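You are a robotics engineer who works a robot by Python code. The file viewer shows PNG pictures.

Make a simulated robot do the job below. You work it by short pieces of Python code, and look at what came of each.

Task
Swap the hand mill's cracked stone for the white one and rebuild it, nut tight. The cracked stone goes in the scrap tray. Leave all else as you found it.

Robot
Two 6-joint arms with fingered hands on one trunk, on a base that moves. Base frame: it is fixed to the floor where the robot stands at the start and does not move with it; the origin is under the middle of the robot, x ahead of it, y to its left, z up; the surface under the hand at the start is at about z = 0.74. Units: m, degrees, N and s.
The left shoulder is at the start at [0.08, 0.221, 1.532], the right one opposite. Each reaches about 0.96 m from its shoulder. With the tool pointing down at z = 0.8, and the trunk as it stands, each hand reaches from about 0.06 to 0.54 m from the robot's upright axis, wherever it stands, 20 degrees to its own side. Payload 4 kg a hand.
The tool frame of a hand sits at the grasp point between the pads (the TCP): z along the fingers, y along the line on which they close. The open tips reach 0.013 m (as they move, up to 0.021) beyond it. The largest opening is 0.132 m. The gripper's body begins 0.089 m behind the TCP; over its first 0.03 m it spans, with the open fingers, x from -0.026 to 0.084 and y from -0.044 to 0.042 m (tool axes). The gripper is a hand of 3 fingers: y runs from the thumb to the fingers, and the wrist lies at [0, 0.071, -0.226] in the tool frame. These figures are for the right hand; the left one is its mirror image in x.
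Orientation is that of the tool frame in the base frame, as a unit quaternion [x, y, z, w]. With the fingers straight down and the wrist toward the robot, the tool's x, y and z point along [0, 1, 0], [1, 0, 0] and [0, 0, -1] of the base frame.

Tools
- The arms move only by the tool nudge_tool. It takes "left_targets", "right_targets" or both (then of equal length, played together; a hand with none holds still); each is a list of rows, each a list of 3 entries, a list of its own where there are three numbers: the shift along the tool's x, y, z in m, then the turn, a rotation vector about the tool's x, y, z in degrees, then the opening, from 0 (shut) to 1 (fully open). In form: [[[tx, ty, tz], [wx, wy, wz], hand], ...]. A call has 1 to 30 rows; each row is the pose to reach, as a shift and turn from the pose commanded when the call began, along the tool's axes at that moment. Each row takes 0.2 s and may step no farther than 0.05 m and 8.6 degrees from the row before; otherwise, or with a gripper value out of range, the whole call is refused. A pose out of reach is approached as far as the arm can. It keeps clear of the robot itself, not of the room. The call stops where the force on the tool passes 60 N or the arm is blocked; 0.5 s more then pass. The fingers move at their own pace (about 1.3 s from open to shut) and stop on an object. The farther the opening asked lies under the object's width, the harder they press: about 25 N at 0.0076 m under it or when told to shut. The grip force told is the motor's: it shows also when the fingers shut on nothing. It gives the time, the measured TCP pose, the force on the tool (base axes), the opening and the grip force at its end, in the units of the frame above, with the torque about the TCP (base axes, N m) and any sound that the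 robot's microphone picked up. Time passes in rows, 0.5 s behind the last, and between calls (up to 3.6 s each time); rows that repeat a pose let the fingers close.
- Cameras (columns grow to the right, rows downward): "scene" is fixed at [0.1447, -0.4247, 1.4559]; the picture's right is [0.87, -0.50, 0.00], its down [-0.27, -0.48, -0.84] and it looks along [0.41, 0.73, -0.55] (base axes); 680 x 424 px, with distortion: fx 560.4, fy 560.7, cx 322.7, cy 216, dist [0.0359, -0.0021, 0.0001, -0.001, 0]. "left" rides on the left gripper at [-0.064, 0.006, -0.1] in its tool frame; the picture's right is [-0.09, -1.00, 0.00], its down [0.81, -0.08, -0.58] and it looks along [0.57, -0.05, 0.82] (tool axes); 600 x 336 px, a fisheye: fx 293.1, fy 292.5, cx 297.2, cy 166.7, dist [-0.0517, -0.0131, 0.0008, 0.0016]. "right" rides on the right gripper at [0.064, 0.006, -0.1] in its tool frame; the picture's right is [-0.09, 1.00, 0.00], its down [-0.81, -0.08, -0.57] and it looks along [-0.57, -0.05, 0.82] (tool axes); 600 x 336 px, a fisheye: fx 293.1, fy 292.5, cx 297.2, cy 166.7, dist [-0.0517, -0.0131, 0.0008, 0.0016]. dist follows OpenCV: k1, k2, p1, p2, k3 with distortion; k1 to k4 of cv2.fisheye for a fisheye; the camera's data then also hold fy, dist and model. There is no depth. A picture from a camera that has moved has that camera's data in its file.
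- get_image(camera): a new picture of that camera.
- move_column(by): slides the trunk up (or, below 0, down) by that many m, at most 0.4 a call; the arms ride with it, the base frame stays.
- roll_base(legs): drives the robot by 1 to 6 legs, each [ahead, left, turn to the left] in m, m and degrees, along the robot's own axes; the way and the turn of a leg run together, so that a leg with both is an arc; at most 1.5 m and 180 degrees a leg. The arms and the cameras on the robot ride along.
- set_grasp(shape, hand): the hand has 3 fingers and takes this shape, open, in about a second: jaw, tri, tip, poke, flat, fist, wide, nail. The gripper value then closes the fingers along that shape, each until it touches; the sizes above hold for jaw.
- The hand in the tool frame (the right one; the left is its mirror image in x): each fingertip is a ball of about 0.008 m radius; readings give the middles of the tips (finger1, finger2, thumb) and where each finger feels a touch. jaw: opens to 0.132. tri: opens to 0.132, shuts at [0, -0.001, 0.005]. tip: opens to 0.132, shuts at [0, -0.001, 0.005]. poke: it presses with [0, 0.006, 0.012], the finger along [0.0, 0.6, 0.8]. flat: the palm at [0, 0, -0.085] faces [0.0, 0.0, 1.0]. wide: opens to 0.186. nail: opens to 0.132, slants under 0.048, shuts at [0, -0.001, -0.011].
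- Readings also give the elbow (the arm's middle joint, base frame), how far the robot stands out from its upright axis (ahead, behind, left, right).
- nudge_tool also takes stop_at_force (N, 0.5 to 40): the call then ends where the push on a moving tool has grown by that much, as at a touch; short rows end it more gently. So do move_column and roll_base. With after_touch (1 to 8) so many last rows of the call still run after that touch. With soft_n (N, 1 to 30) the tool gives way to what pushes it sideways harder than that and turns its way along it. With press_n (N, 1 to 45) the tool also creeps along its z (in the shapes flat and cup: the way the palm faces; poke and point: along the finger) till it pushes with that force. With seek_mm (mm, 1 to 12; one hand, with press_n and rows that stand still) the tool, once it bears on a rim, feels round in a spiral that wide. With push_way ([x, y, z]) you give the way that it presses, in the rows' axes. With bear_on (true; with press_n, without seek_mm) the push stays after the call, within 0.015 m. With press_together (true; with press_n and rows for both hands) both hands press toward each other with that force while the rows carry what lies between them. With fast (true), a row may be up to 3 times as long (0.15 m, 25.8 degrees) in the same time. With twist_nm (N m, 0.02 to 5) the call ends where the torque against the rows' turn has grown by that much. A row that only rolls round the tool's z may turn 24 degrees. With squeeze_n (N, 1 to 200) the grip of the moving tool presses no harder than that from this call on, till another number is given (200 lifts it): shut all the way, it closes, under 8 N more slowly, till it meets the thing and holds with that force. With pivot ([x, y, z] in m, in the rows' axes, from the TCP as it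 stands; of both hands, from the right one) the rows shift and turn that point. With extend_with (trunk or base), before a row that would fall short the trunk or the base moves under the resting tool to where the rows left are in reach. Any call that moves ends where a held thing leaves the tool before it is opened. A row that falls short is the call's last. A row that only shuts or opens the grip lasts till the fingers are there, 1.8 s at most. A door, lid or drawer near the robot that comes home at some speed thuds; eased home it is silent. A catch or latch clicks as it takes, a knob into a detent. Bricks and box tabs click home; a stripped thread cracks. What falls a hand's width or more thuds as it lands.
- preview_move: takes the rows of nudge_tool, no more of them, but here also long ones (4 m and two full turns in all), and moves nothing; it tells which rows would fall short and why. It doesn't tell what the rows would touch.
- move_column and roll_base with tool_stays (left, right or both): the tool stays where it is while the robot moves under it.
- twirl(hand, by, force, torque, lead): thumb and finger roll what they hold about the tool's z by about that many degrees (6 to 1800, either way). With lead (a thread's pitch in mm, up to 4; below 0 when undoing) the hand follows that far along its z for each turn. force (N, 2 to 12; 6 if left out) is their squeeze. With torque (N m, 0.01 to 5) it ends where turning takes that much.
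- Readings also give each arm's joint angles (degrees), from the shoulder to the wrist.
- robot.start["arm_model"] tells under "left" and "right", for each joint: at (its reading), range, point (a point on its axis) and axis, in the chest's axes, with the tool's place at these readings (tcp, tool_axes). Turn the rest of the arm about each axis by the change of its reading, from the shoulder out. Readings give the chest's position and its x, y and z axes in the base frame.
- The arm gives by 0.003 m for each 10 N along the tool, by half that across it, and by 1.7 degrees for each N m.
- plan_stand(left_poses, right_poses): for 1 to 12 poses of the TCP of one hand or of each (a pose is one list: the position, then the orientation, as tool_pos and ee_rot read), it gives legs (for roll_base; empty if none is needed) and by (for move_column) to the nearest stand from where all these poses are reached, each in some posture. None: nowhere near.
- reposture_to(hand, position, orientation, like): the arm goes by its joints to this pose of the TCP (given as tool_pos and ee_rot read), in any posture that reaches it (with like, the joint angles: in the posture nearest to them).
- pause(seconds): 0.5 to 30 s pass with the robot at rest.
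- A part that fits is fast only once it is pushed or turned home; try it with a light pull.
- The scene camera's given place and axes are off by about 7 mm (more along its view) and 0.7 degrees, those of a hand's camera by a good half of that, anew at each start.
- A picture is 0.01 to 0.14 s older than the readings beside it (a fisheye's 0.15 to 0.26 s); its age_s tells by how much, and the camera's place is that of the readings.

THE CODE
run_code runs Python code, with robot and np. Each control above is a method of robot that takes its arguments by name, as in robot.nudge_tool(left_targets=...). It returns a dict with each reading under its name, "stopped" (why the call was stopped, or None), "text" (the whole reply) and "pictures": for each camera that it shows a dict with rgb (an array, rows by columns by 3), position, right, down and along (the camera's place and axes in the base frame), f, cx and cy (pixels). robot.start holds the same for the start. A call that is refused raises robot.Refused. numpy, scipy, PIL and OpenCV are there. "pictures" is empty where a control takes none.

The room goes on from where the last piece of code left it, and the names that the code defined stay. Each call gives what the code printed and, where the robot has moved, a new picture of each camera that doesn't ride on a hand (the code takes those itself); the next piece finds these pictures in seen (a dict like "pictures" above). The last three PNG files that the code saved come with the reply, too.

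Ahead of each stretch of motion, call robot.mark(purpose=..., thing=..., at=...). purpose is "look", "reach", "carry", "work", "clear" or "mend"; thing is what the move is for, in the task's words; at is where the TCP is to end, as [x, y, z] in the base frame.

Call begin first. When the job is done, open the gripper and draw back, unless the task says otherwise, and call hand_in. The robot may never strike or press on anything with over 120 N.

Request:
begin()

```text
The code runs in /workdir/runs/start0.
t: 0.0
left_tool_pos: [0.5292, 0.6845, 1.1042]
left_ee_rot: [0.707, 0.707, -0.002, 0.0]
left_contact_force: [0.2, 1.1, 0.3]
left_torque: [0.03, -0.01, 0.0]
left_grip_width: 0.1323
left_finger_force: 0.1
left_shape: jaw
left_fingertips: [[-0.0117, 0.0739, 0.0055], [0.0123, 0.074, 0.0044], [-0.0003, -0.0749, 0.0044]]
left_joint angles: [41.8, 65.4, 0.0, 17.9, -27.6, -112.7, -45.8]
left_elbow: [0.3447, 0.4566, 1.4096]
right_tool_pos: [0.6814, -0.0392, 1.1043]
right_ee_rot: [0.707, 0.707, -0.002, 0.0]
right_contact_force: [1.0, 0.7, 0.2]
right_torque: [0.01, 0.02, -0.02]
right_grip_width: 0.1321
right_finger_force: 0.0
right_shape: jaw
right_fingertips: [[0.0114, 0.0743, 0.0048], [-0.0117, 0.0747, 0.0046], [0.0003, -0.0753, 0.0042]]
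right_joint angles: [-15.0, 72.2, 0.0, 3.7, 10.5, -114.5, 16.0]
right_elbow: [0.4368, -0.1272, 1.4532]
trunk travel left (down, up): [-0.784, 0.056]
robot x, y, heading: [0.0029, -0.0038, -0.1]
stands out: [0.815, 0.29, 0.74, 0.306]
chest position: [0.0055, 0.0023, 1.5308]
chest axes: [[1.0, 0.0, -0.0039], [0.0, 1.0, -0.0019], [0.0039, 0.0019, 1.0]]
at 0 s; pictures: scene
```

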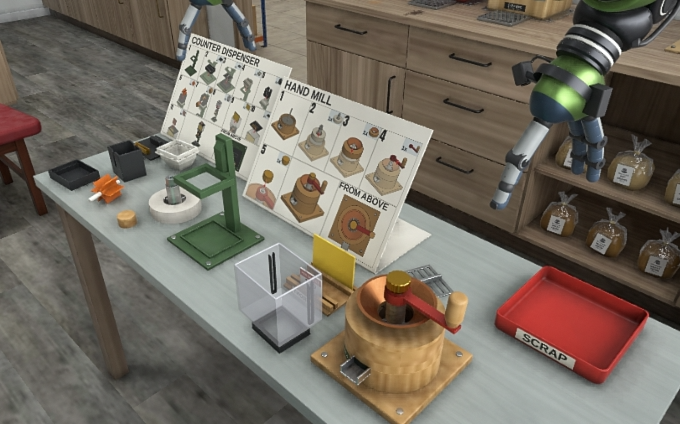

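```python
from PIL import Image
import cv2, json
print(robot.start.keys())
print({k:v for k,v in robot.start.items() if k not in('pictures','text')})
P={}
for c in ['scene','left','right']:
    r=robot.get_image(camera=c)
    p=r['pictures'][c]; P[c]=p
    print(c,{k:v for k,v in p.items() if k!='rgb'})
    im=Image.fromarray(p['rgb']); im=im.resize((im.width*2,im.height*2),Image.LANCZOS); im.save(f'{c}.png')
```

```text
dict_keys(['stopped', 'text', 't', 'left_tool_pos', 'left_ee_rot', 'left_contact_force', 'left_torque', 'left_grip_width', 'left_finger_force', 'left_shape', 'left_fingertips', 'left_joint angles', 'left_elbow', 'right_tool_pos', 'right_ee_rot', 'right_contact_force', 'right_torque', 'right_grip_width', 'right_finger_force', 'right_shape', 'right_fingertips', 'right_joint angles', 'right_elbow', 'trunk travel left (down, up)', 'robot x, y, heading', 'stands out', 'chest position', 'chest axes', 'pictures', 'arm_model'])
{'stopped': None, 't': 0.0, 'left_tool_pos': [0.5292, 0.6845, 1.1042], 'left_ee_rot': [0.707, 0.707, -0.002, 0.0], 'left_contact_force': [0.2, 1.1, 0.3], 'left_torque': [0.03, -0.01, 0.0], 'left_grip_width': 0.1323, 'left_finger_force': 0.1, 'left_shape': 'jaw', 'left_fingertips': [[-0.0117, 0.0739, 0.0055], [0.0123, 0.074, 0.0044], [-0.0003, -0.0749, 0.0044]], 'left_joint angles': [41.8, 65.4, 0.0, 17.9, -27.6, -112.7, -45.8], 'left_elbow': [0.3447, 0.4566, 1.4096], 'right_tool_pos': [0.6814, -0.0392, 1.1043], 'right_ee_rot': [0.707, 0.707, -0.002, 0.0], 'right_contact_force': [1.0, 0.7, 0.2], 'right_torque': [0.01, 0.02, -0.02], 'right_grip_width': 0.1321, 'right_finger_force': 0.0, 'right_shape': 'jaw', 'right_fingertips': [[0.0114, 0.0743, 0.0048], [-0.0117, 0.0747, 0.0046], [0.0003, -0.0753, 0.0042]], 'right_joint angles': [-15.0, 72.2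, 0.0, 3.7, 10.5, -114.5, 16.0], 'right_elbow': [0.4368, -0.1272, 1.4532], 'trunk travel left (down, up)': [-0.784, 0.056], 'robot x, y, heading': [0.0029, -0.0038, -0.1], 'stands out': [0.815, 0.29, 0.74, 0.306], 'chest position': [0.0055, 0.0023, 1.5308], 'chest axes': [[1.0, 0.0, -0.0039], [0.0, 1.0, -0.0019], [0.0039, 0.0019, 1.0]], 'arm_model': {'left': {'at': [41.77, 65.41, 0.0, 17.92, -27.55, -112.67, -45.77], 'range': [[-107.0, 107.0], [-66.0, 124.0], [0.0, 0.0], [2.0, 147.0], [-164.0, 164.0], [-115.0, 115.0], [-172.0, 172.0]], 'point': [[0.0737, 0.2177, 0.1045], [0.0741, 0.2179, 0.0009], [0.1506, 0.2861, -0.0455], [0.3407, 0.4558, -0.1192], [0.4186, 0.5253, -0.1692], [0.591, 0.6793, -0.1953], [0.5464, 0.6794, -0.2492]], 'axis': [[-0.0039, -0.0019, 1.0], [0.6661, -0.7458, 0.0011], [0.0, 0.0, 0.0], [0.6661, -0.7458, 0.0011], [-0.7412, -0.6618, 0.1122], [0.5522, -0.6962, -0.4587], [0.6379, -0.0014, 0.7701]], 'slides': [False, False, False, False, False, False, False], 'tcp': [0.5218, 0.6797, -0.4213], 'tool_axes': [[-0.0005, 1.0, 0.0023], [1.0, 0.0005, 0.0064], [0.0064, 0.0023, -1.0]]}, 'right': {'at': [-14.97, 72.22, 0.0, 3.72, 10.51, -114.47, 15.96], 'range': [[-107.0, 107.0], [-66.0, 124.0], [0.0, 0.0], [2.0, 147.0], [-164.0, 164.0], [-115.0, 115.0], [-172.0, 172.0]], 'point': [[0.0737, -0.224, 0.1036], [0.0741, -0.2238, 0.0], [0.1777, -0.196, -0.0339], [0.4305, -0.1284, -0.0768], [0.5244, -0.1032, -0.1398], [0.7426, -0.0448, -0.1953], [0.6979, -0.0447, -0.2492]], 'axis': [[0.0039, 0.0019, -1.0], [0.2584, -0.966, -0.0009], [0.0, 0.0, 0.0], [0.2584, -0.966, -0.0009], [0.938, 0.2511, -0.2388], [0.2119, -0.9609, -0.178], [-0.6382, 0.0019, -0.7699]], 'slides': [False, False, False, False, False, False, False], 'tcp': [0.6733, -0.0442, -0.4214], 'tool_axes': [[-0.0002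, 1.0, 0.0026], [1.0, 0.0002, 0.006], [0.006, 0.0026, -1.0]]}}}
scene {'position': array([ 0.1447, -0.4247,  1.4559]), 'right': array([ 0.8689, -0.4951,  0.    ]), 'down': array([-0.2717, -0.4768, -0.836 ]), 'along': array([ 0.4139,  0.7263, -0.5488]), 'f': 560.4, 'cx': 322.7, 'cy': 216.0, 'fy': 560.7, 'dist': array([ 0.0359, -0.0021,  0.0001, -0.001 ,  0.    ]), 'model': 'radial', 'age_s': 0.12}
left {'position': array([0.5367, 0.6199, 1.2037]), 'right': array([-9.954e-01, -9.510e-02,  8.000e-04]), 'down': array([-0.0774,  0.8152,  0.5739]), 'along': array([-0.0552,  0.5712, -0.8189]), 'f': 293.1, 'cx': 297.2, 'cy': 166.7, 'fy': 292.5, 'dist': array([-0.0517, -0.0131,  0.0008,  0.0016]), 'model': 'fisheye', 'age_s': 0.208}
right {'position': array([0.6878, 0.0242, 1.2039]), 'right': array([ 0.9957, -0.0924, -0.0018]), 'down': array([-0.0744, -0.8142,  0.5758]), 'along': array([-0.0547, -0.5732, -0.8176]), 'f': 293.1, 'cx': 297.2, 'cy': 166.7, 'fy': 292.5, 'dist': array([-0.0517, -0.0131,  0.0008,  0.0016]), 'model': 'fisheye', 'age_s': 0.186}
at 0 s; pictures: scene.png, left.png, right.png
```

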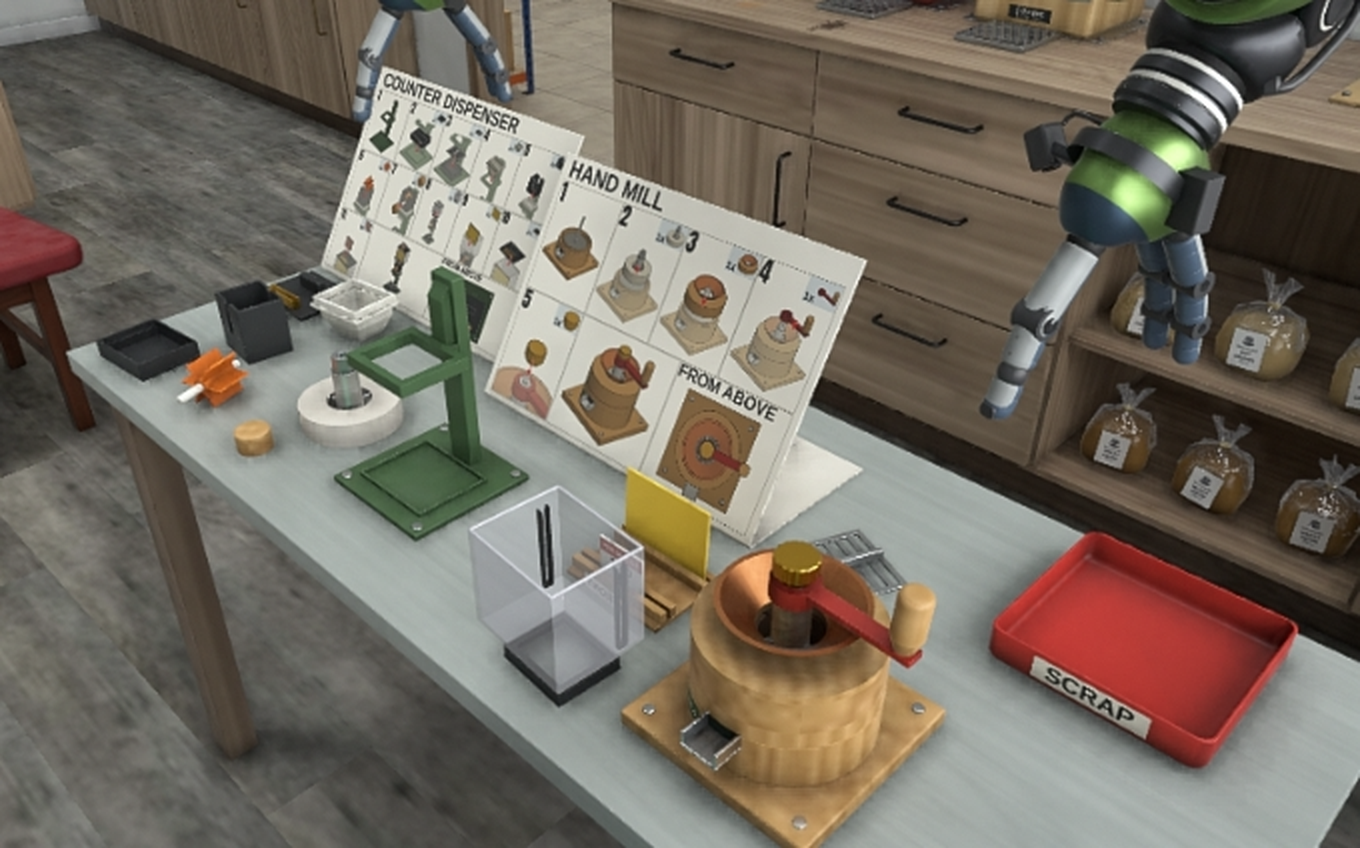

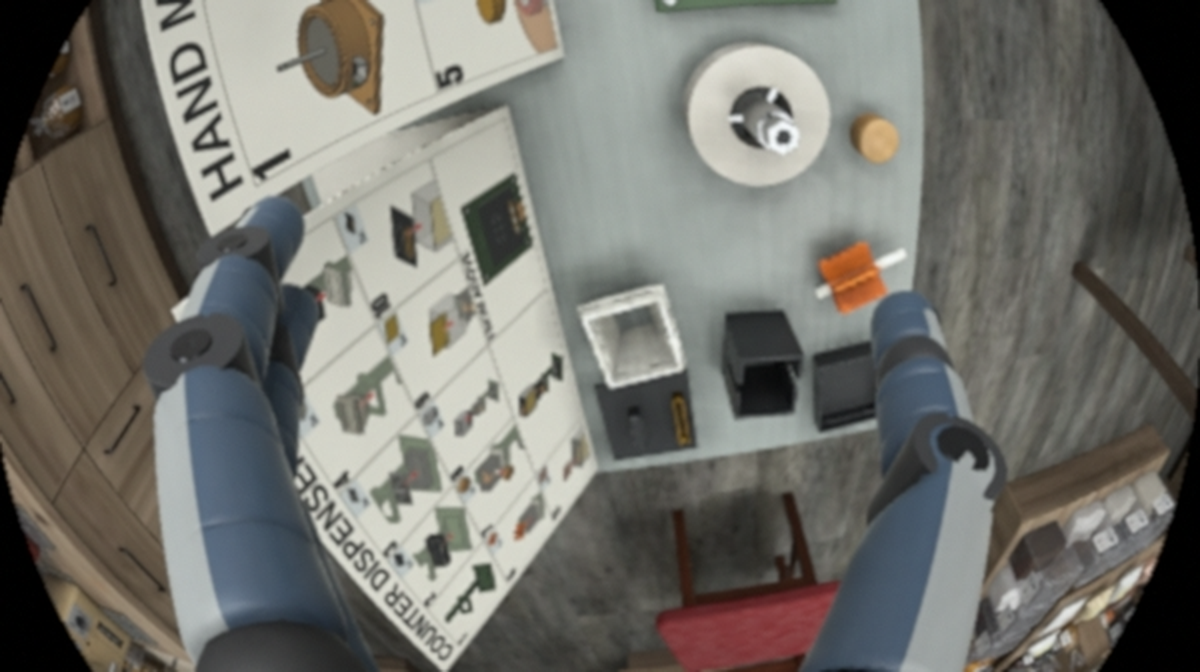

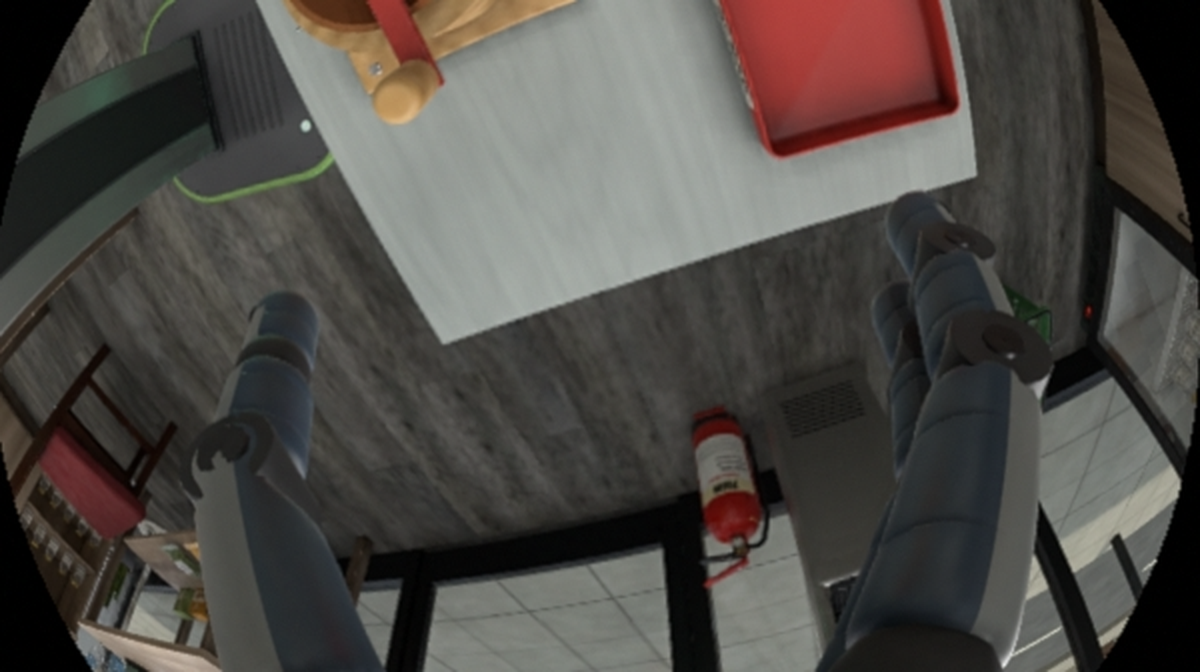

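```python
def crop(p,box,s,name):
    im=Image.fromarray(p['rgb'] if isinstance(p,dict) else p).crop(box); im=im.resize((int(im.width*s),int(im.height*s)),Image.BICUBIC); im.save(name)
crop(P['scene'],(235,70,445,280),6,'a.png')
crop(P['scene'],(300,250,490,424),6,'b.png')
crop(P['scene'],(110,150,230,240),9,'c.png')
```

```text
at 0 s; pictures: a.png, b.png, c.png
```

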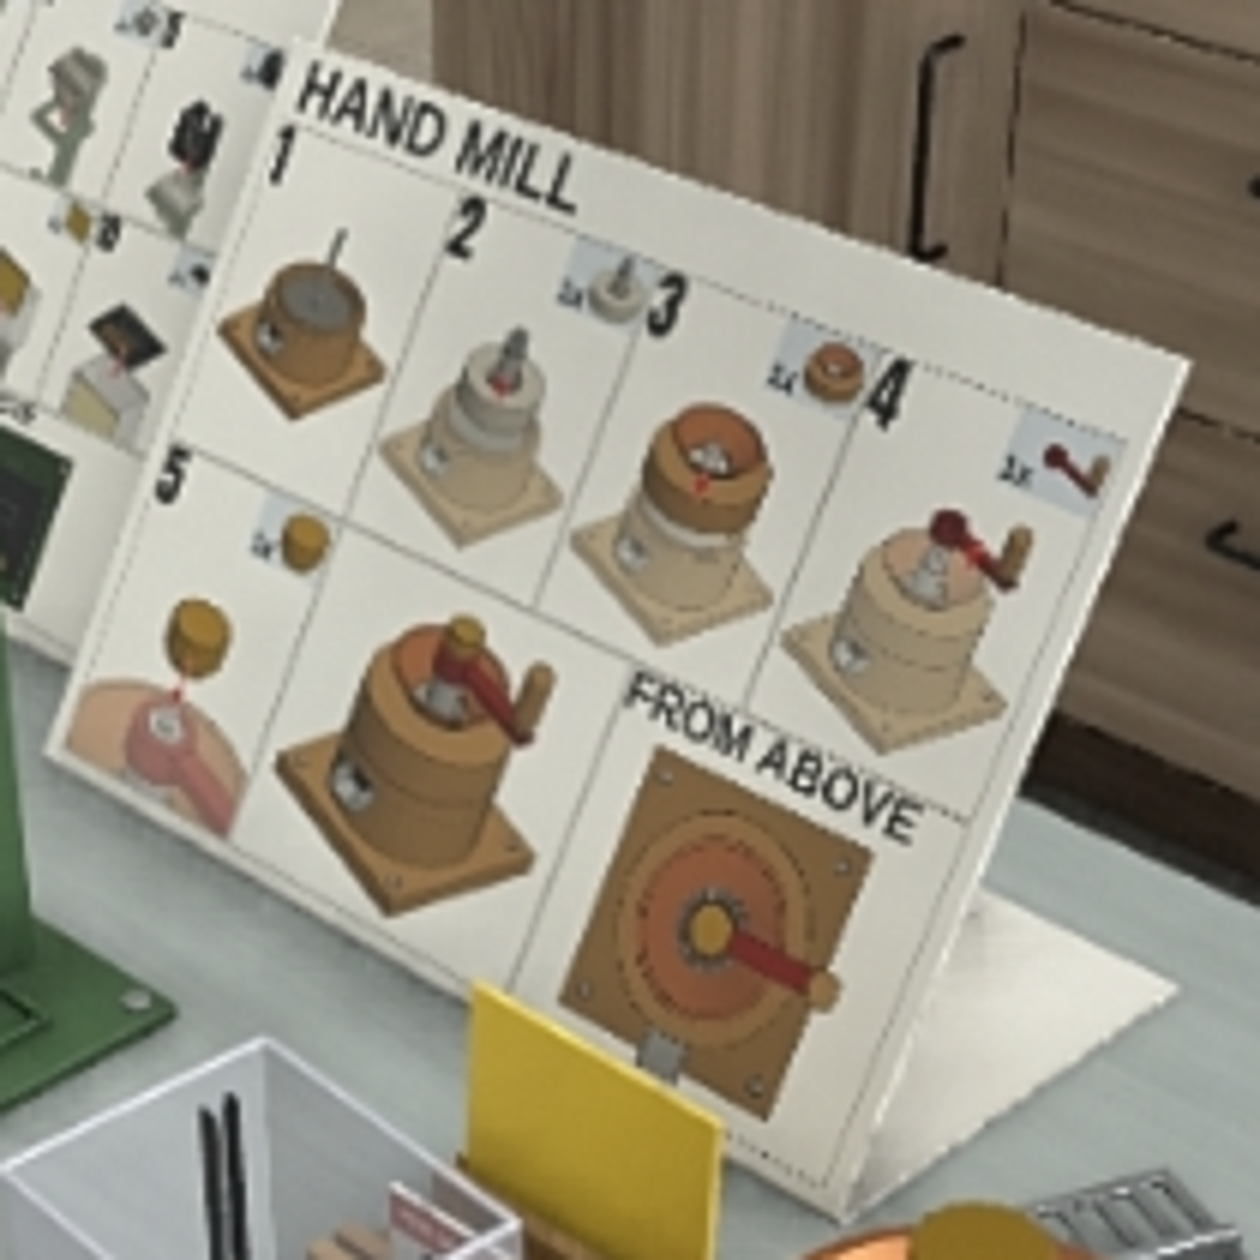

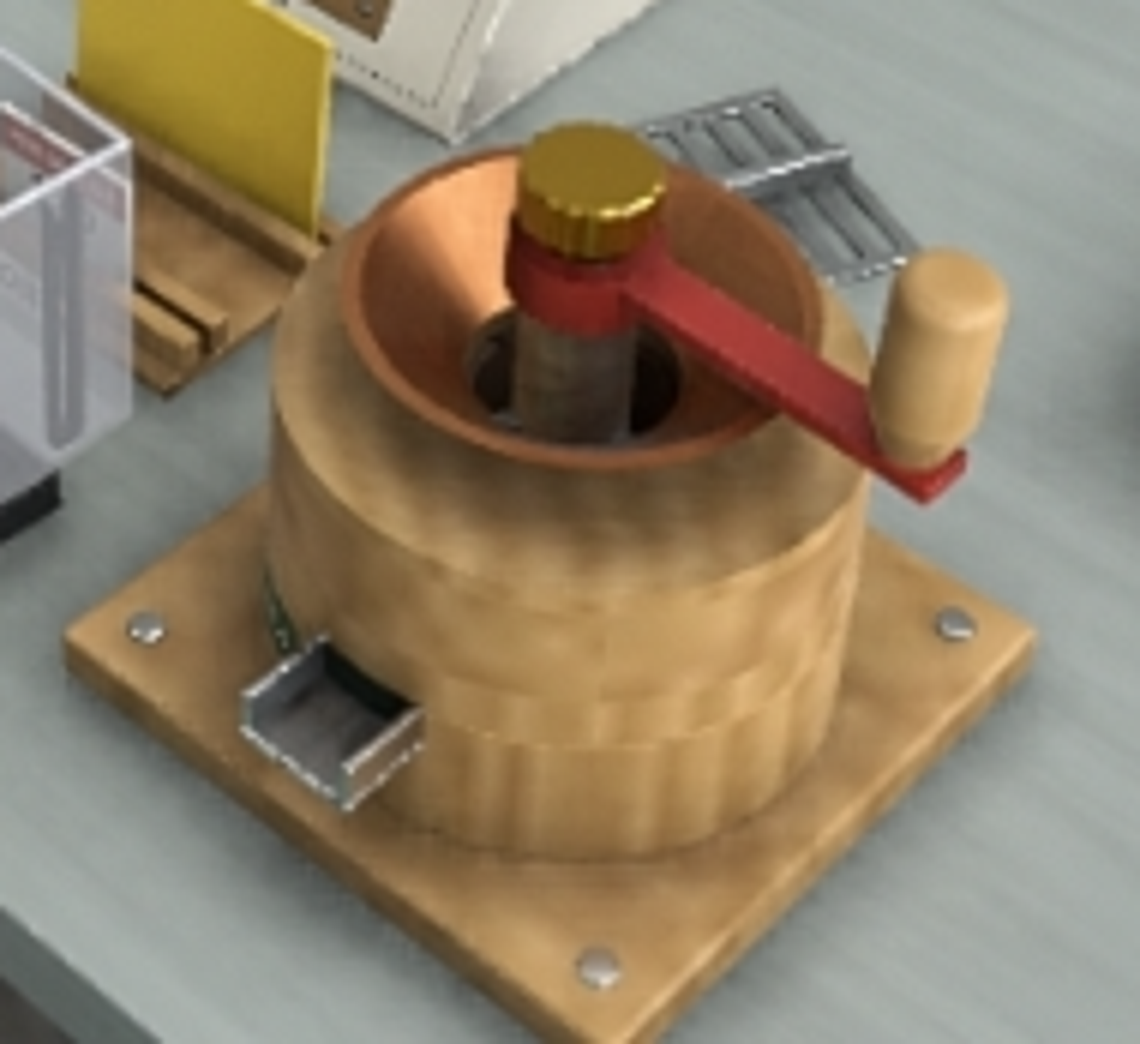

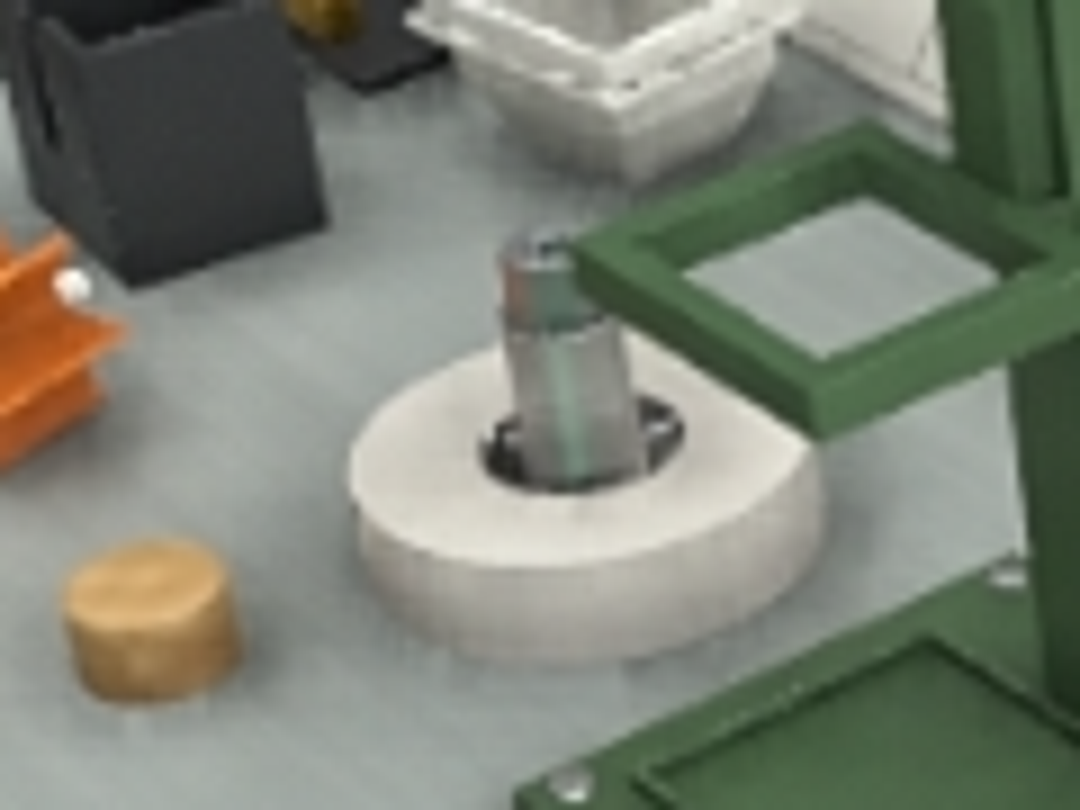

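```python
from scipy.spatial.transform import Rotation as R
np.set_printoptions(precision=4,suppress=True,linewidth=150)
def Kof(p): return np.array([[p['f'],0,p['cx']],[0,p.get('fy',p['f']),p['cy']],[0,0,1.]])
def Rof(p): return np.array([p['right'],p['down'],p['along']]).T
def ray(p,u,v):
    pt=np.array([[[u,v]]],float)
    if p['model']=='fisheye': n=cv2.fisheye.undistortPoints(pt,Kof(p),np.array(p['dist'],float))[0,0]
    else: n=cv2.undistortPoints(pt,Kof(p),np.array(p['dist'],float))[0,0]
    d=Rof(p)@np.array([n[0],n[1],1.]); return np.array(p['position']),d/np.linalg.norm(d)
def onz(p,u,v,z):
    o,d=ray(p,u,v); return o+d*(z-o[2])/d[2]
def proj(p,X):
    X=np.atleast_2d(np.array(X,float)); c=(X-p['position'])@Rof(p)
    if p['model']=='fisheye':
        r=np.hypot(c[:,0],c[:,1]); th=np.arctan2(r,c[:,2]); k=p['dist']
        td=th*(1+k[0]*th**2+k[1]*th**4+k[2]*th**6+k[3]*th**8)
        s=td/np.maximum(r,1e-9)
        return np.c_[p['f']*c[:,0]*s+p['cx'],p['fy']*c[:,1]*s+p['cy']]
    return cv2.projectPoints(c,np.zeros(3),np.zeros(3),Kof(p),np.array(p['dist'],float))[0][:,0]
def tri(*obs):
    A=np.zeros((3,3));b=np.zeros(3);L=[]
    for p,u,v in obs:
        o,d=ray(p,u,v);M=np.eye(3)-np.outer(d,d);A+=M;b+=M@o;L.append((o,M))
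    X=np.linalg.solve(A,b); return X,[float(np.linalg.norm(M@(X-o))) for o,M in L]
S=P['scene'];Lc=P['left'];Rc=P['right']
def b2s(x,y): return 300+x/6-0.5,250+y/6-0.5
print('hub top',tri((S,110+545/9-.5,150+250/9-.5),(Lc,783/2-.5,137/2-.5)))
print('wood cap',tri((S,110+148/9-.5,150+582/9-.5),(Lc,879/2-.5,141/2-.5)))
print('knob top',tri((S,*b2s(952,283)),(Rc,395/2-.5,102/2-.5)))
print('bolt',tri((S,*b2s(598,965)),(Rc,376/2-.5,69/2-.5)))
print('tray corner',tri((S,1203/2-.5,745/2-.5),(Rc,775/2-.5,152/2-.5)))
print('tray corner2',tri((S,1295/2-.5,627/2-.5),(Rc,955/2-.5,106/2-.5)))
for n,xy in dict(b1=(146,627),b2=(598,965),b3=(955,623)).items(): print(n,onz(S,*b2s(*xy),0.755))
for z in (0.86,0.88,0.9,0.92): print('nut',onz(S,*b2s(592,168),z))
for uv in [(70,355),(640,845),(1358,665),(1310,845)]: print('table',onz(S,uv[0]/2,uv[1]/2,0.74))
for uv in [(445,343),(975,176),(260,0)]: print('tableR',onz(Rc,uv[0]/2,uv[1]/2,0.74))
```

```text
hub top (array([0.3974, 0.7074, 0.8312]), [0.003736087509319675, 0.0037360875093196137])
wood cap (array([0.2873, 0.7074, 0.7671]), [0.003278157535086436, 0.003278157535086546])
knob top (array([ 0.5902, -0.0163,  0.947 ]), [0.001462637209800755, 0.0014626372098007904])
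bolt (array([ 0.5093, -0.0154,  0.7608]), [0.0014264483423859404, 0.0014264483423859365])
tray corner (array([ 0.8161, -0.1163,  0.7729]), [0.0005312877865145578, 0.0005312877865144226])
tray corner2 (array([ 0.9877, -0.0695,  0.7774]), [0.003925209258633379, 0.003925209258633448])
b1 [0.4691 0.1406 0.755 ]
b2 [ 0.5117 -0.0107  0.755 ]
b3 [0.664  0.0317 0.755 ]
nut [0.6109 0.1405 0.86  ]
nut [0.5953 0.1215 0.88  ]
nut [0.5796 0.1026 0.9   ]
nut [0.564  0.0836 0.92  ]
table [0.1317 1.0453 0.74  ]
table [0.4044 0.039  0.74  ]
table [ 1.0429 -0.1086  0.74  ]
table [ 0.8364 -0.2028  0.74  ]
tableR [ 0.5061 -0.2991  0.74  ]
tableR [ 1.047  -0.1462  0.74  ]
tableR [0.4015 0.077  0.74  ]
at 0 s; pictures: none, as the robot has not moved
```

```python
from scipy.optimize import least_squares
def circ(c,r,z,n=90):
    a=np.linspace(0,2*np.pi,n); return np.c_[c[0]+r*np.cos(a),c[1]+r*np.sin(a),np.full(n,z)]
def overlay(p,box,s,curves,name,pts=()):
    im=Image.fromarray(p['rgb']).crop(box); im=np.array(im.resize((int(im.width*s),int(im.height*s)),Image.BICUBIC))
    cols=[(0,255,0),(0,255,255),(255,0,255),(255,255,0),(0,120,255),(255,255,255)]
    for i,c in enumerate(curves):
        uv=(proj(p,c)+.5-np.array(box[:2]))*s
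        cv2.polylines(im,[np.round(uv*16).astype(np.int32)],False,cols[i%6],1,cv2.LINE_AA,4)
    for q in pts:
        uv=(proj(p,q)[0]+.5-np.array(box[:2]))*s
        cv2.drawMarker(im,(int(uv[0]),int(uv[1])),(255,0,0),cv2.MARKER_CROSS,14,1)
    Image.fromarray(im).save(name)
def fit_rz(p,pts,c,z0):
    f=lambda x:[np.hypot(*(onz(p,u,v,x[1])[:2]-c))-x[0] for u,v in pts]
    s=least_squares(f,[0.05,z0]); return s.x,np.abs(s.fun).max()
def fit_c(p,pts,z):
    Q=np.array([onz(p,u,v,z)[:2] for u,v in pts])
    s=least_squares(lambda x:np.hypot(*(Q-x[:2]).T)-x[2],[*Q.mean(0),0.03]); return s.x,np.abs(s.fun).max()
C=np.array([0.5665,0.0862])
sets=dict(hopper=[(341,290),(380,390),(480,450),(600,470),(720,445),(800,385),(822,320),(780,230),(700,170),(480,150),(390,195)],
cover=[(271,380),(300,480),(400,565),(600,615),(750,575),(840,490),(870,360),(320,255)],
bottom=[(400,800),(500,845),(600,860),(700,845),(790,785)],
seam=[(450,720),(600,745),(700,730),(780,690)],
nut=[(519,170),(550,205),(600,215),(650,200),(667,175),(640,137),(590,121),(540,135)],
hole=[(470,380),(485,335),(510,310),(660,335),(681,385),(665,425)])
for k,v in sets.items():
    print(k,fit_rz(S,[b2s(*q) for q in v],C,0.85))
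print(fit_c(S,[b2s(*q) for q in sets['bottom']],0.755))
overlay(S,(300,250,490,424),6,[circ(C,.07,.755),circ(C,.07,.80),circ(C,.07,.85),circ(C,.053,.88),circ(C,.016,.917)],'a.png')
crop(Lc,(330,10,470,110),8,'b.png')
crop(Rc,(130,0,300,80),7,'c.png')
```

```text
hopper (array([0.0619, 0.8746]), np.float64(0.0019401455246528046))
cover (array([0.0793, 0.8453]), np.float64(0.005236523806972426))
bottom (array([0.0812, 0.7586]), np.float64(0.0028556817350228053))
seam (array([0.0772, 0.795 ]), np.float64(0.0002294143138377447))
nut (array([0.0182, 0.9171]), np.float64(0.0005772733608890995))
hole (array([0.0278, 0.8481]), np.float64(0.0014719000729197136))
(array([0.5657, 0.0775, 0.0716]), np.float64(0.00045918704770291086))
at 0 s; pictures: a.png, b.png, c.png
```

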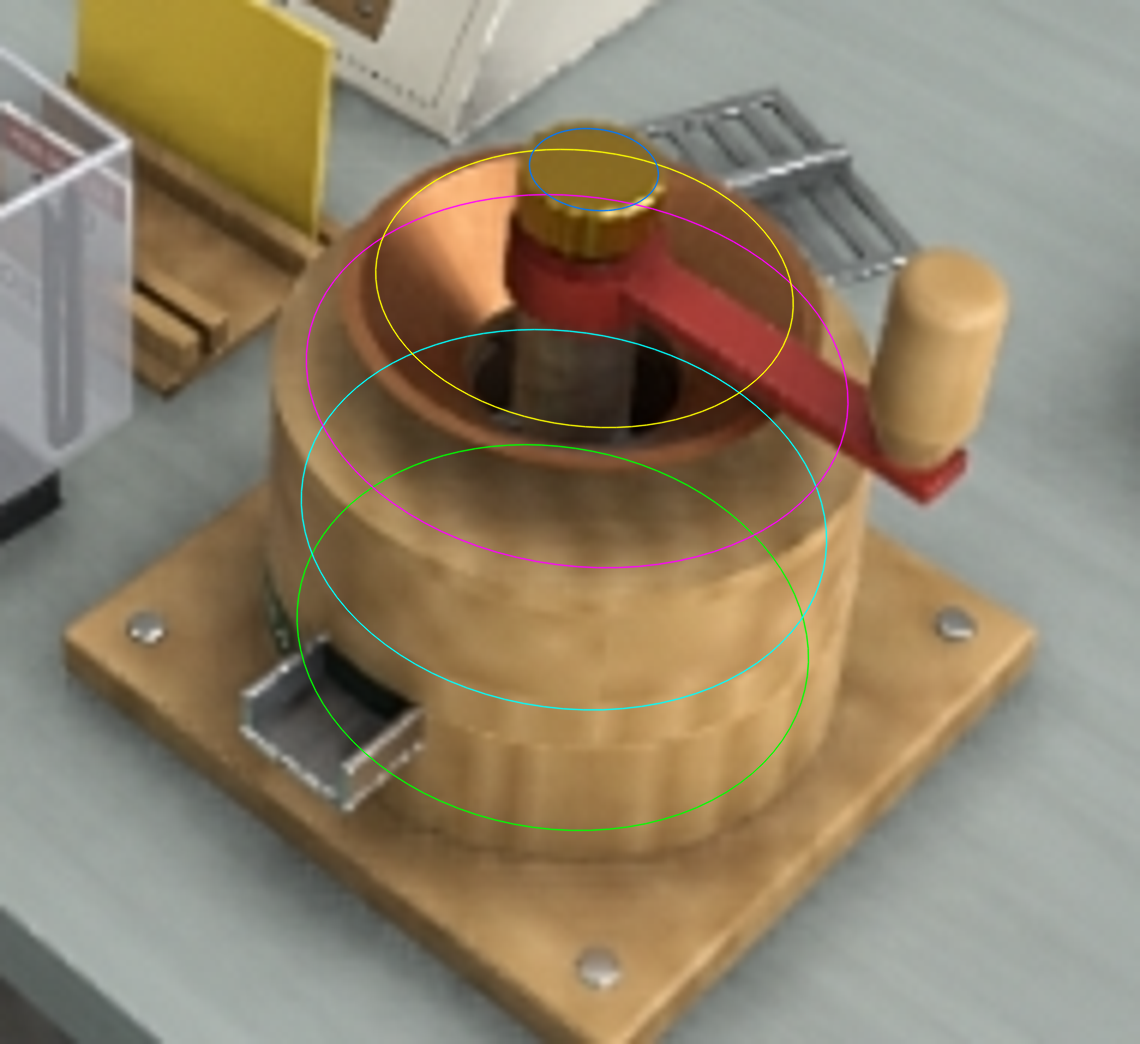

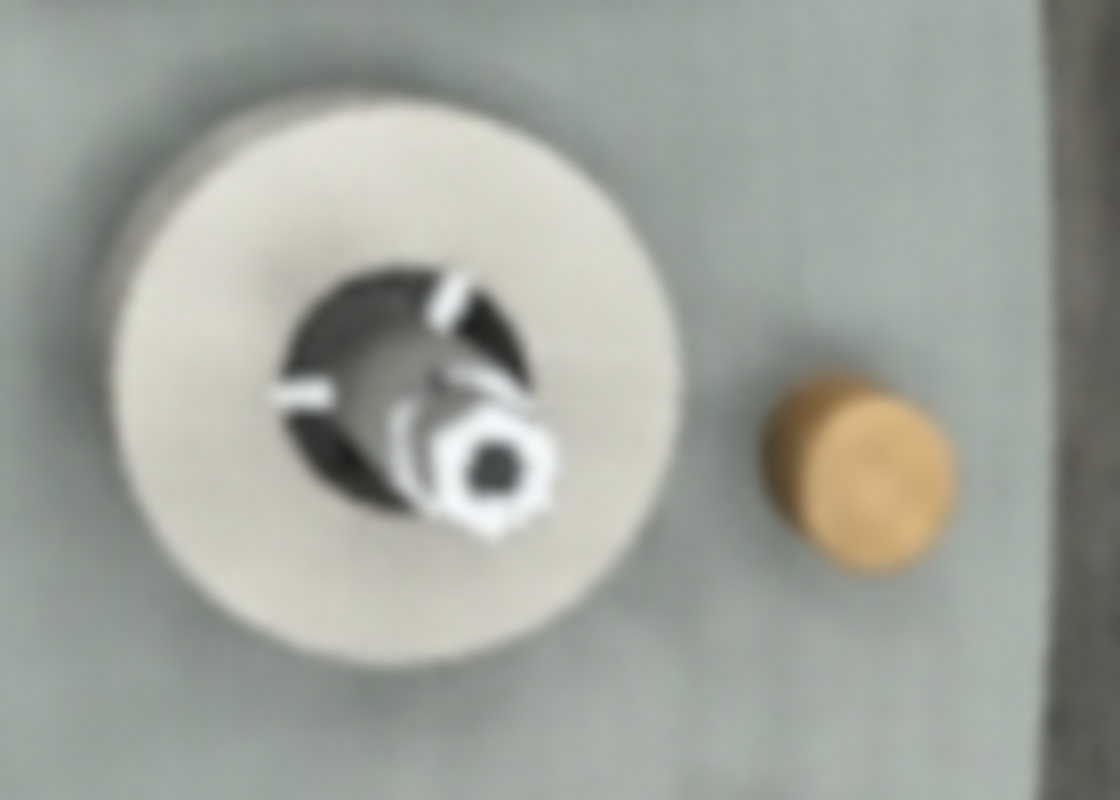

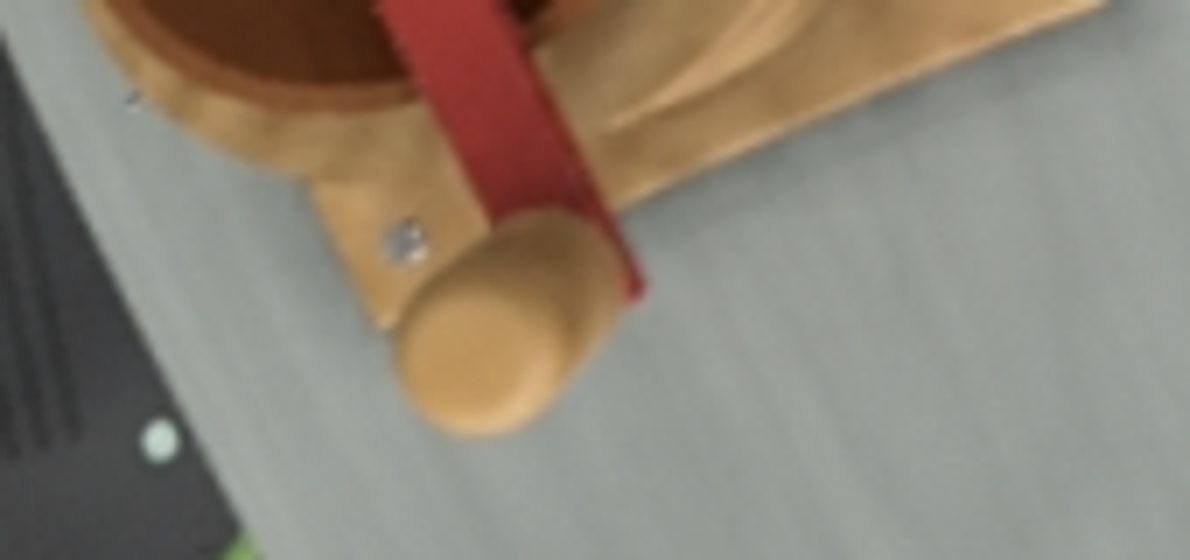

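```python
AM=robot.start['arm_model']
def fk(hand,q):
    m=AM[hand];Rm=np.eye(3);t=np.zeros(3);pts=[]
    for i in range(7):
        a=np.array(m['axis'][i]);p=np.array(m['point'][i]);pts.append(Rm@p+t)
        if np.linalg.norm(a)<.5: continue
        Ri=R.from_rotvec(a/np.linalg.norm(a)*np.radians(q[i]-m['at'][i])).as_matrix()
        t=t+Rm@(p-Ri@p);Rm=Rm@Ri
    return Rm@np.array(m['tcp'])+t,Rm@np.array(m['tool_axes']).T,pts
idx=[0,1,3,4,5,6]
def ik(hand,pos,Rt,chest,q0=None,heading=0):
    m=AM[hand];rg=np.array(m['range'])[idx];Rh=R.from_euler('z',heading,degrees=True).as_matrix()
    pc=Rh.T@(np.array(pos)-chest);Rc_=Rh.T@Rt
    q0=np.array(m['at'] if q0 is None else q0,float)
    def f(x):
        q=np.zeros(7);q[idx]=x;p,Rm,_=fk(hand,q)
        return np.r_[p-pc,0.2*R.from_matrix(Rm@Rc_.T).as_rotvec()]
    s=least_squares(f,np.clip(q0[idx],rg[:,0]+.1,rg[:,1]-.1),bounds=(rg[:,0],rg[:,1]),x_scale=30,max_nfev=60)
    q=np.zeros(7);q[idx]=s.x;return q,np.linalg.norm(s.fun)
R0=np.array([[0,1,0],[1,0,0],[0,0,-1.]]).T
def Rdown(yaw): return R.from_euler('z',yaw,degrees=True).as_matrix()@R0
def quat(Rm): return R.from_matrix(Rm).as_quat().tolist()
for uv in [(1093,533),(993,628),(1203,748),(1297,627)]: print('tray',onz(S,uv[0]/2,uv[1]/2,0.772))
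for uv in [(305,127),(330,160),(200,200),(215,148),(198,35)]: print('base',onz(Rc,uv[0]/2,uv[1]/2,0.25),onz(Rc,uv[0]/2,uv[1]/2,0.1))
T={'nut':(.566,.086,.908),'hi':(.566,.086,1.02),'cover':(.566,.086,.83),'tray':(.87,0.0,.83),'trayhi':(.87,0,.95),'put':(.66,-.15,.76)}
for ch in [(0.005,0,1.53),(0.005,0,1.40),(0.12,0.05,1.45),(0.12,0.05,1.40)]:
  print(ch)
  for k,v in T.items():
    print('  ',k,[ (y,round(ik('right',v,Rdown(y),np.array(ch))[1],3)) for y in (-60,-30,0,30,60,90)])
```

```text
tray [0.9506 0.1091 0.772 ]
tray [0.7703 0.0582 0.772 ]
tray [ 0.8149 -0.1191  0.772 ]
tray [ 1.0009 -0.0695  0.772 ]
base [ 0.1434 -0.1396  0.25  ] [ 0.0578 -0.1654  0.1   ]
base [ 0.1791 -0.2143  0.25  ] [ 0.0992 -0.2517  0.1   ]
base [-0.1693 -0.2271  0.25  ] [-0.304  -0.2666  0.1   ]
base [-0.0838 -0.1272  0.25  ] [-0.2051 -0.151   0.1   ]
base [-0.0642  0.1185  0.25  ] [-0.1824  0.1334  0.1   ]
(0.005, 0, 1.53)
   nut [(-60, np.float64(0.012)), (-30, np.float64(0.006)), (0, np.float64(0.02)), (30, np.float64(0.025)), (60, np.float64(0.021)), (90, np.float64(0.009))]
   hi [(-60, np.float64(0.049)), (-30, np.float64(0.028)), (0, np.float64(0.013)), (30, np.float64(0.007)), (60, np.float64(0.011)), (90, np.float64(0.025))]
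   cover [(-60, np.float64(0.02)), (-30, np.float64(0.038)), (0, np.float64(0.051)), (30, np.float64(0.056)), (60, np.float64(0.052)), (90, np.float64(0.041))]
   tray [(-60, np.float64(0.184)), (-30, np.float64(0.198)), (0, np.float64(0.206)), (30, np.float64(0.206)), (60, np.float64(0.198)), (90, np.float64(0.185))]
   trayhi [(-60, np.float64(0.136)), (-30, np.float64(0.152)), (0, np.float64(0.161)), (30, np.float64(0.162)), (60, np.float64(0.153)), (90, np.float64(0.137))]
   put [(-60, np.float64(0.075)), (-30, np.float64(0.088)), (0, np.float64(0.093)), (30, np.float64(0.091)), (60, np.float64(0.082)), (90, np.float64(0.067))]
(0.005, 0, 1.4)
   nut [(-60, np.float64(0.054)), (-30, np.float64(0.033)), (0, np.float64(0.017)), (30, np.float64(0.012)), (60, np.float64(0.016)), (90, np.float64(0.029))]
   hi [(-60, np.float64(0.078)), (-30, np.float64(0.056)), (0, np.float64(0.049)), (30, np.float64(0.06)), (60, np.float64(0.051)), (90, np.float64(0.053))]
   cover [(-60, np.float64(0.031)), (-30, np.float64(0.01)), (0, np.float64(0.003)), (30, np.float64(0.008)), (60, np.float64(0.004)), (90, np.float64(0.007))]
   tray [(-60, np.float64(0.133)), (-30, np.float64(0.149)), (0, np.float64(0.158)), (30, np.float64(0.159)), (60, np.float64(0.15)), (90, np.float64(0.134))]
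   trayhi [(-60, np.float64(0.101)), (-30, np.float64(0.119)), (0, np.float64(0.129)), (30, np.float64(0.13)), (60, np.float64(0.12)), (90, np.float64(0.102))]
   put [(-60, np.float64(0.015)), (-30, np.float64(0.03)), (0, np.float64(0.036)), (30, np.float64(0.034)), (60, np.float64(0.023)), (90, np.float64(0.005))]
(0.12, 0.05, 1.45)
   nut [(-60, np.float64(0.111)), (-30, np.float64(0.09)), (0, np.float64(0.075)), (30, np.float64(0.069)), (60, np.float64(0.072)), (90, np.float64(0.084))]
   hi [(-60, np.float64(0.144)), (-30, np.float64(0.123)), (0, np.float64(0.122)), (30, np.float64(0.129)), (60, np.float64(0.125)), (90, np.float64(0.12))]
   cover [(-60, np.float64(0.081)), (-30, np.float64(0.061)), (0, np.float64(0.047)), (30, np.float64(0.041)), (60, np.float64(0.044)), (90, np.float64(0.056))]
   tray [(-60, np.float64(0.07)), (-30, np.float64(0.086)), (0, np.float64(0.095)), (30, np.float64(0.095)), (60, np.float64(0.085)), (90, np.float64(0.069))]
   trayhi [(-60, np.float64(0.033)), (-30, np.float64(0.051)), (0, np.float64(0.061)), (30, np.float64(0.061)), (60, np.float64(0.05)), (90, np.float64(0.032))]
   put [(-60, np.float64(0.0)), (-30, np.float64(0.011)), (0, np.float64(0.006)), (30, np.float64(0.009)), (60, np.float64(0.0)), (90, np.float64(0.0))]
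(0.12, 0.05, 1.4)
   nut [(-60, np.float64(0.127)), (-30, np.float64(0.106)), (0, np.float64(0.093)), (30, np.float64(0.092)), (60, np.float64(0.092)), (90, np.float64(0.1))]
   hi [(-60, np.float64(0.156)), (-30, np.float64(0.139)), (0, np.float64(0.147)), (30, np.float64(0.16)), (60, np.float64(0.152)), (90, np.float64(0.14))]
   cover [(-60, np.float64(0.101)), (-30, np.float64(0.08)), (0, np.float64(0.066)), (30, np.float64(0.059)), (60, np.float64(0.062)), (90, np.float64(0.074))]
   tray [(-60, np.float64(0.053)), (-30, np.float64(0.07)), (0, np.float64(0.079)), (30, np.float64(0.079)), (60, np.float64(0.069)), (90, np.float64(0.052))]
   trayhi [(-60, np.float64(0.022)), (-30, np.float64(0.04)), (0, np.float64(0.05)), (30, np.float64(0.05)), (60, np.float64(0.04)), (90, np.float64(0.021))]
   put [(-60, np.float64(0.045)), (-30, np.float64(0.032)), (0, np.float64(0.026)), (30, np.float64(0.03)), (60, np.float64(0.042)), (90, np.float64(0.061))]
at 0 s; pictures: none, as the robot has not moved
```

```python
def rot(a,deg): 
    a=np.array(a,float);return R.from_rotvec(a/np.linalg.norm(a)*np.radians(deg)).as_matrix()
def wrap(a): return (a+180)%360-180
GE={}
for h in('left','right'):
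    m=AM[h];p=np.array(m['point']);a=np.array(m['axis']);W=p[5];Rt=np.array(m['tool_axes']).T
    GE[h]=dict(w_tool=Rt.T@(W-np.array(m['tcp'])),S=p[1],E=p[3],W=W,Rt=Rt)
    print(h,GE[h]['w_tool'],np.linalg.norm(p[3]-p[1]),np.linalg.norm(W-p[3]))
def sp1(a,u,v):
    u=u-a*(a@u);v=v-a*(a@v);return np.degrees(np.arctan2(a@np.cross(u,v),u@v))
def aik(hand,pos,Rt,chest,heading=0):
    m=AM[hand];g=GE[hand];A=np.array(m['axis']);A=A/np.maximum(np.linalg.norm(A,axis=1),1e-9)[:,None];at=np.array(m['at']);rg=np.array(m['range'])
    Rh=rot([0,0,1],heading);pc=Rh.T@(np.array(pos)-chest);Rc_=Rh.T@Rt
    W=pc+Rc_@g['w_tool'];u=g['E']-g['S'];v=g['W']-g['E'];l1,l2=np.linalg.norm(u),np.linalg.norm(v);d=np.linalg.norm(W-g['S'])
    if d>l1+l2: return []
    b0=sp1(A[3],u,v);b=np.degrees(np.arccos((d*d-l1*l1-l2*l2)/(2*l1*l2)));out=[]
    d1=sp1(A[0],g['W']-g['S'],W-g['S'])
    for bb in(b,-b):
        d4=bb-b0;w=u+rot(A[3],d4)@v;d2=sp1(A[1],w,rot(A[0],-d1)@(W-g['S']))
        R3=rot(A[0],d1)@rot(A[1],d2)@rot(A[3],d4);M=R3.T@Rc_@g['Rt'].T
        t=M@A[6];c=np.degrees(np.arccos(np.clip(A[4]@t,-1,1)));c0=sp1(A[5],A[4],A[6])
        for cc in(c,-c):
            d6=cc-c0;d5=sp1(A[4],rot(A[5],d6)@A[6],t);N=(rot(A[4],d5)@rot(A[5],d6)).T@M;d7=sp1(A[6],A[5],N@A[5])
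            q=wrap(at+np.array([d1,d2,0,d4,d5,d6,d7]))
            mg=np.minimum(q-rg[:,0],rg[:,1]-q)[idx].min()
            out.append((q,mg))
    return out
print(aik('right',robot.start['right_tool_pos'],R0,np.array([.0055,.0023,1.5308])))
def table(hand,T,ch,yaws,hd=0):
  for k,v in T.items():
    s=''
    for y in yaws:
        o=[x for x in aik(hand,v,Rdown(y),np.array(ch),hd)]
        a=max([x[1] for x in o if x[0][5]<0],default=-99);b=max([x[1] for x in o if x[0][5]>0],default=-99)
        s+=f' {int(a) if a>0 else "-":>3}/{int(b) if b>0 else "-":<3}'
    print(f'{k:8}',s)
yaws=list(range(-180,180,30));print(' '*8,''.join(f'{y:^8}' for y in yaws))
for ch in [(0.005,0,1.53),(0.005,0,1.40),(0.005,0,1.3),(0.12,0.05,1.45),(0.12,0.05,1.35)]:
    print(ch);table('right',T,ch,yaws)
```

```text
left [ 0.0001  0.0706 -0.2256] 0.37695620435270727 0.34408363808818343
right [-0.      0.0707 -0.2257] 0.3768558875750782 0.34414767179221195
[]
           -180    -150    -120    -90     -60     -30      0       30      60      90     120     150   
(0.005, 0, 1.53)
nut        38/11    -/-    32/8    47/22   32/24    -/-     -/-     -/-     -/-     -/-    31/23   44/23 
hi         29/7     -/-    24/4    31/19   15/15    1/1     -/-     -/-     -/-     0/0    13/13   29/20 
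cover      35/21    -/-    37/17   14/14    -/-     -/-     -/-     -/-     -/-     -/-     -/-     -/-  
tray        -/-     -/-     -/-     -/-     -/-     -/-     -/-     -/-     -/-     -/-     -/-     -/-  
trayhi      -/-     -/-     -/-     -/-     -/-     -/-     -/-     -/-     -/-     -/-     -/-     -/-  
put         -/-     -/-     -/-     -/-     -/-     -/-     -/-     -/-     -/-     -/-     -/-     -/-  
(0.005, 0, 1.4)
nut        28/7     -/-    23/4    29/19   13/13    -/-     -/-     -/-     -/-     -/-    11/11   26/20 
hi         21/6     -/-    17/3    16/16    1/1     -/-     -/-     -/-     -/-     -/-     -/-    13/13 
cover      33/9     -/-    28/6    39/20   23/23   12/12    -/-     -/-     -/-    11/11   21/21   36/21 
tray        -/-     -/-     -/-     -/-     -/-     -/-     -/-     -/-     -/-     -/-     -/-     -/-  
trayhi      -/-     -/-     -/-     -/-     -/-     -/-     -/-     -/-     -/-     -/-     -/-     -/-  
put         3/-    28/6    46/22   26/25    -/-     -/-     -/-     -/-     -/-     -/-    38/25   47/16 
(0.005, 0, 1.3)
nut        22/6     -/-    18/3    17/17    2/2     -/-     -/-     -/-     -/-     -/-     0/0    15/15 
hi         13/7     -/-    13/3     6/5     -/-     -/-     -/-     -/-     -/-     -/-     -/-     4/4  
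cover      26/7     -/-    21/4    26/19   11/11    -/-     -/-     -/-     -/-     -/-     8/8    24/20 
tray        -/-     -/-     -/-     -/-     -/-     -/-     -/-     -/-     -/-     -/-     -/-     -/-  
trayhi      -/-     -/-     -/-     -/-     -/-     -/-     -/-     -/-     -/-     -/-     -/-     -/-  
put         1/-    20/2    38/18   23/23    9/9     4/4     -/-     -/-     5/5    16/16   31/22   37/11 
(0.12, 0.05, 1.45)
nut        32/9     -/-    22/3    29/19   12/12    -/-     -/-     -/-     -/-     -/-     6/6    23/22 
hi         23/8     -/-    15/2    14/14    -/-     -/-     -/-     -/-     -/-     -/-     -/-     9/9  
cover      38/12    -/-    27/5    40/20   21/21    6/6     -/-     -/-     -/-     1/1    16/16   34/22 
tray        -/-     -/-     -/-     -/-     -/-     -/-     -/-     -/-     -/-     -/-     -/-     -/-  
trayhi     12/-    13/-    33/17    -/-     -/-     -/-     -/-     -/-     -/-     -/-     -/-    34/17 
put         -/-    36/10   49/23   31/23   18/16   10/2     9/-    10/-    16/14   28/23   45/24   43/14 
(0.12, 0.05, 1.35)
nut        25/8     -/-    16/2    16/16    0/0     -/-     -/-     -/-     -/-     -/-     -/-    11/11 
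hi          8/8     -/-    10/3     2/2     -/-     -/-     -/-     -/-     -/-     -/-     -/-     -/-  
cover      31/9     -/-    20/3    26/18    9/9     -/-     -/-     -/-     -/-     -/-     3/3    21/21 
tray       13/-    15/-    26/19    -/-     -/-     -/-     -/-     -/-     -/-     -/-     -/-    27/19 
trayhi      8/-     9/-    38/14   27/23    -/-     -/-     -/-     -/-     -/-     -/-    27/23   38/13 
put         -/-    27/6    35/20   17/17    1/1     -/-     -/-     -/-     -/-    14/14   31/21   34/9
at 0 s; pictures: none, as the robot has not moved
```

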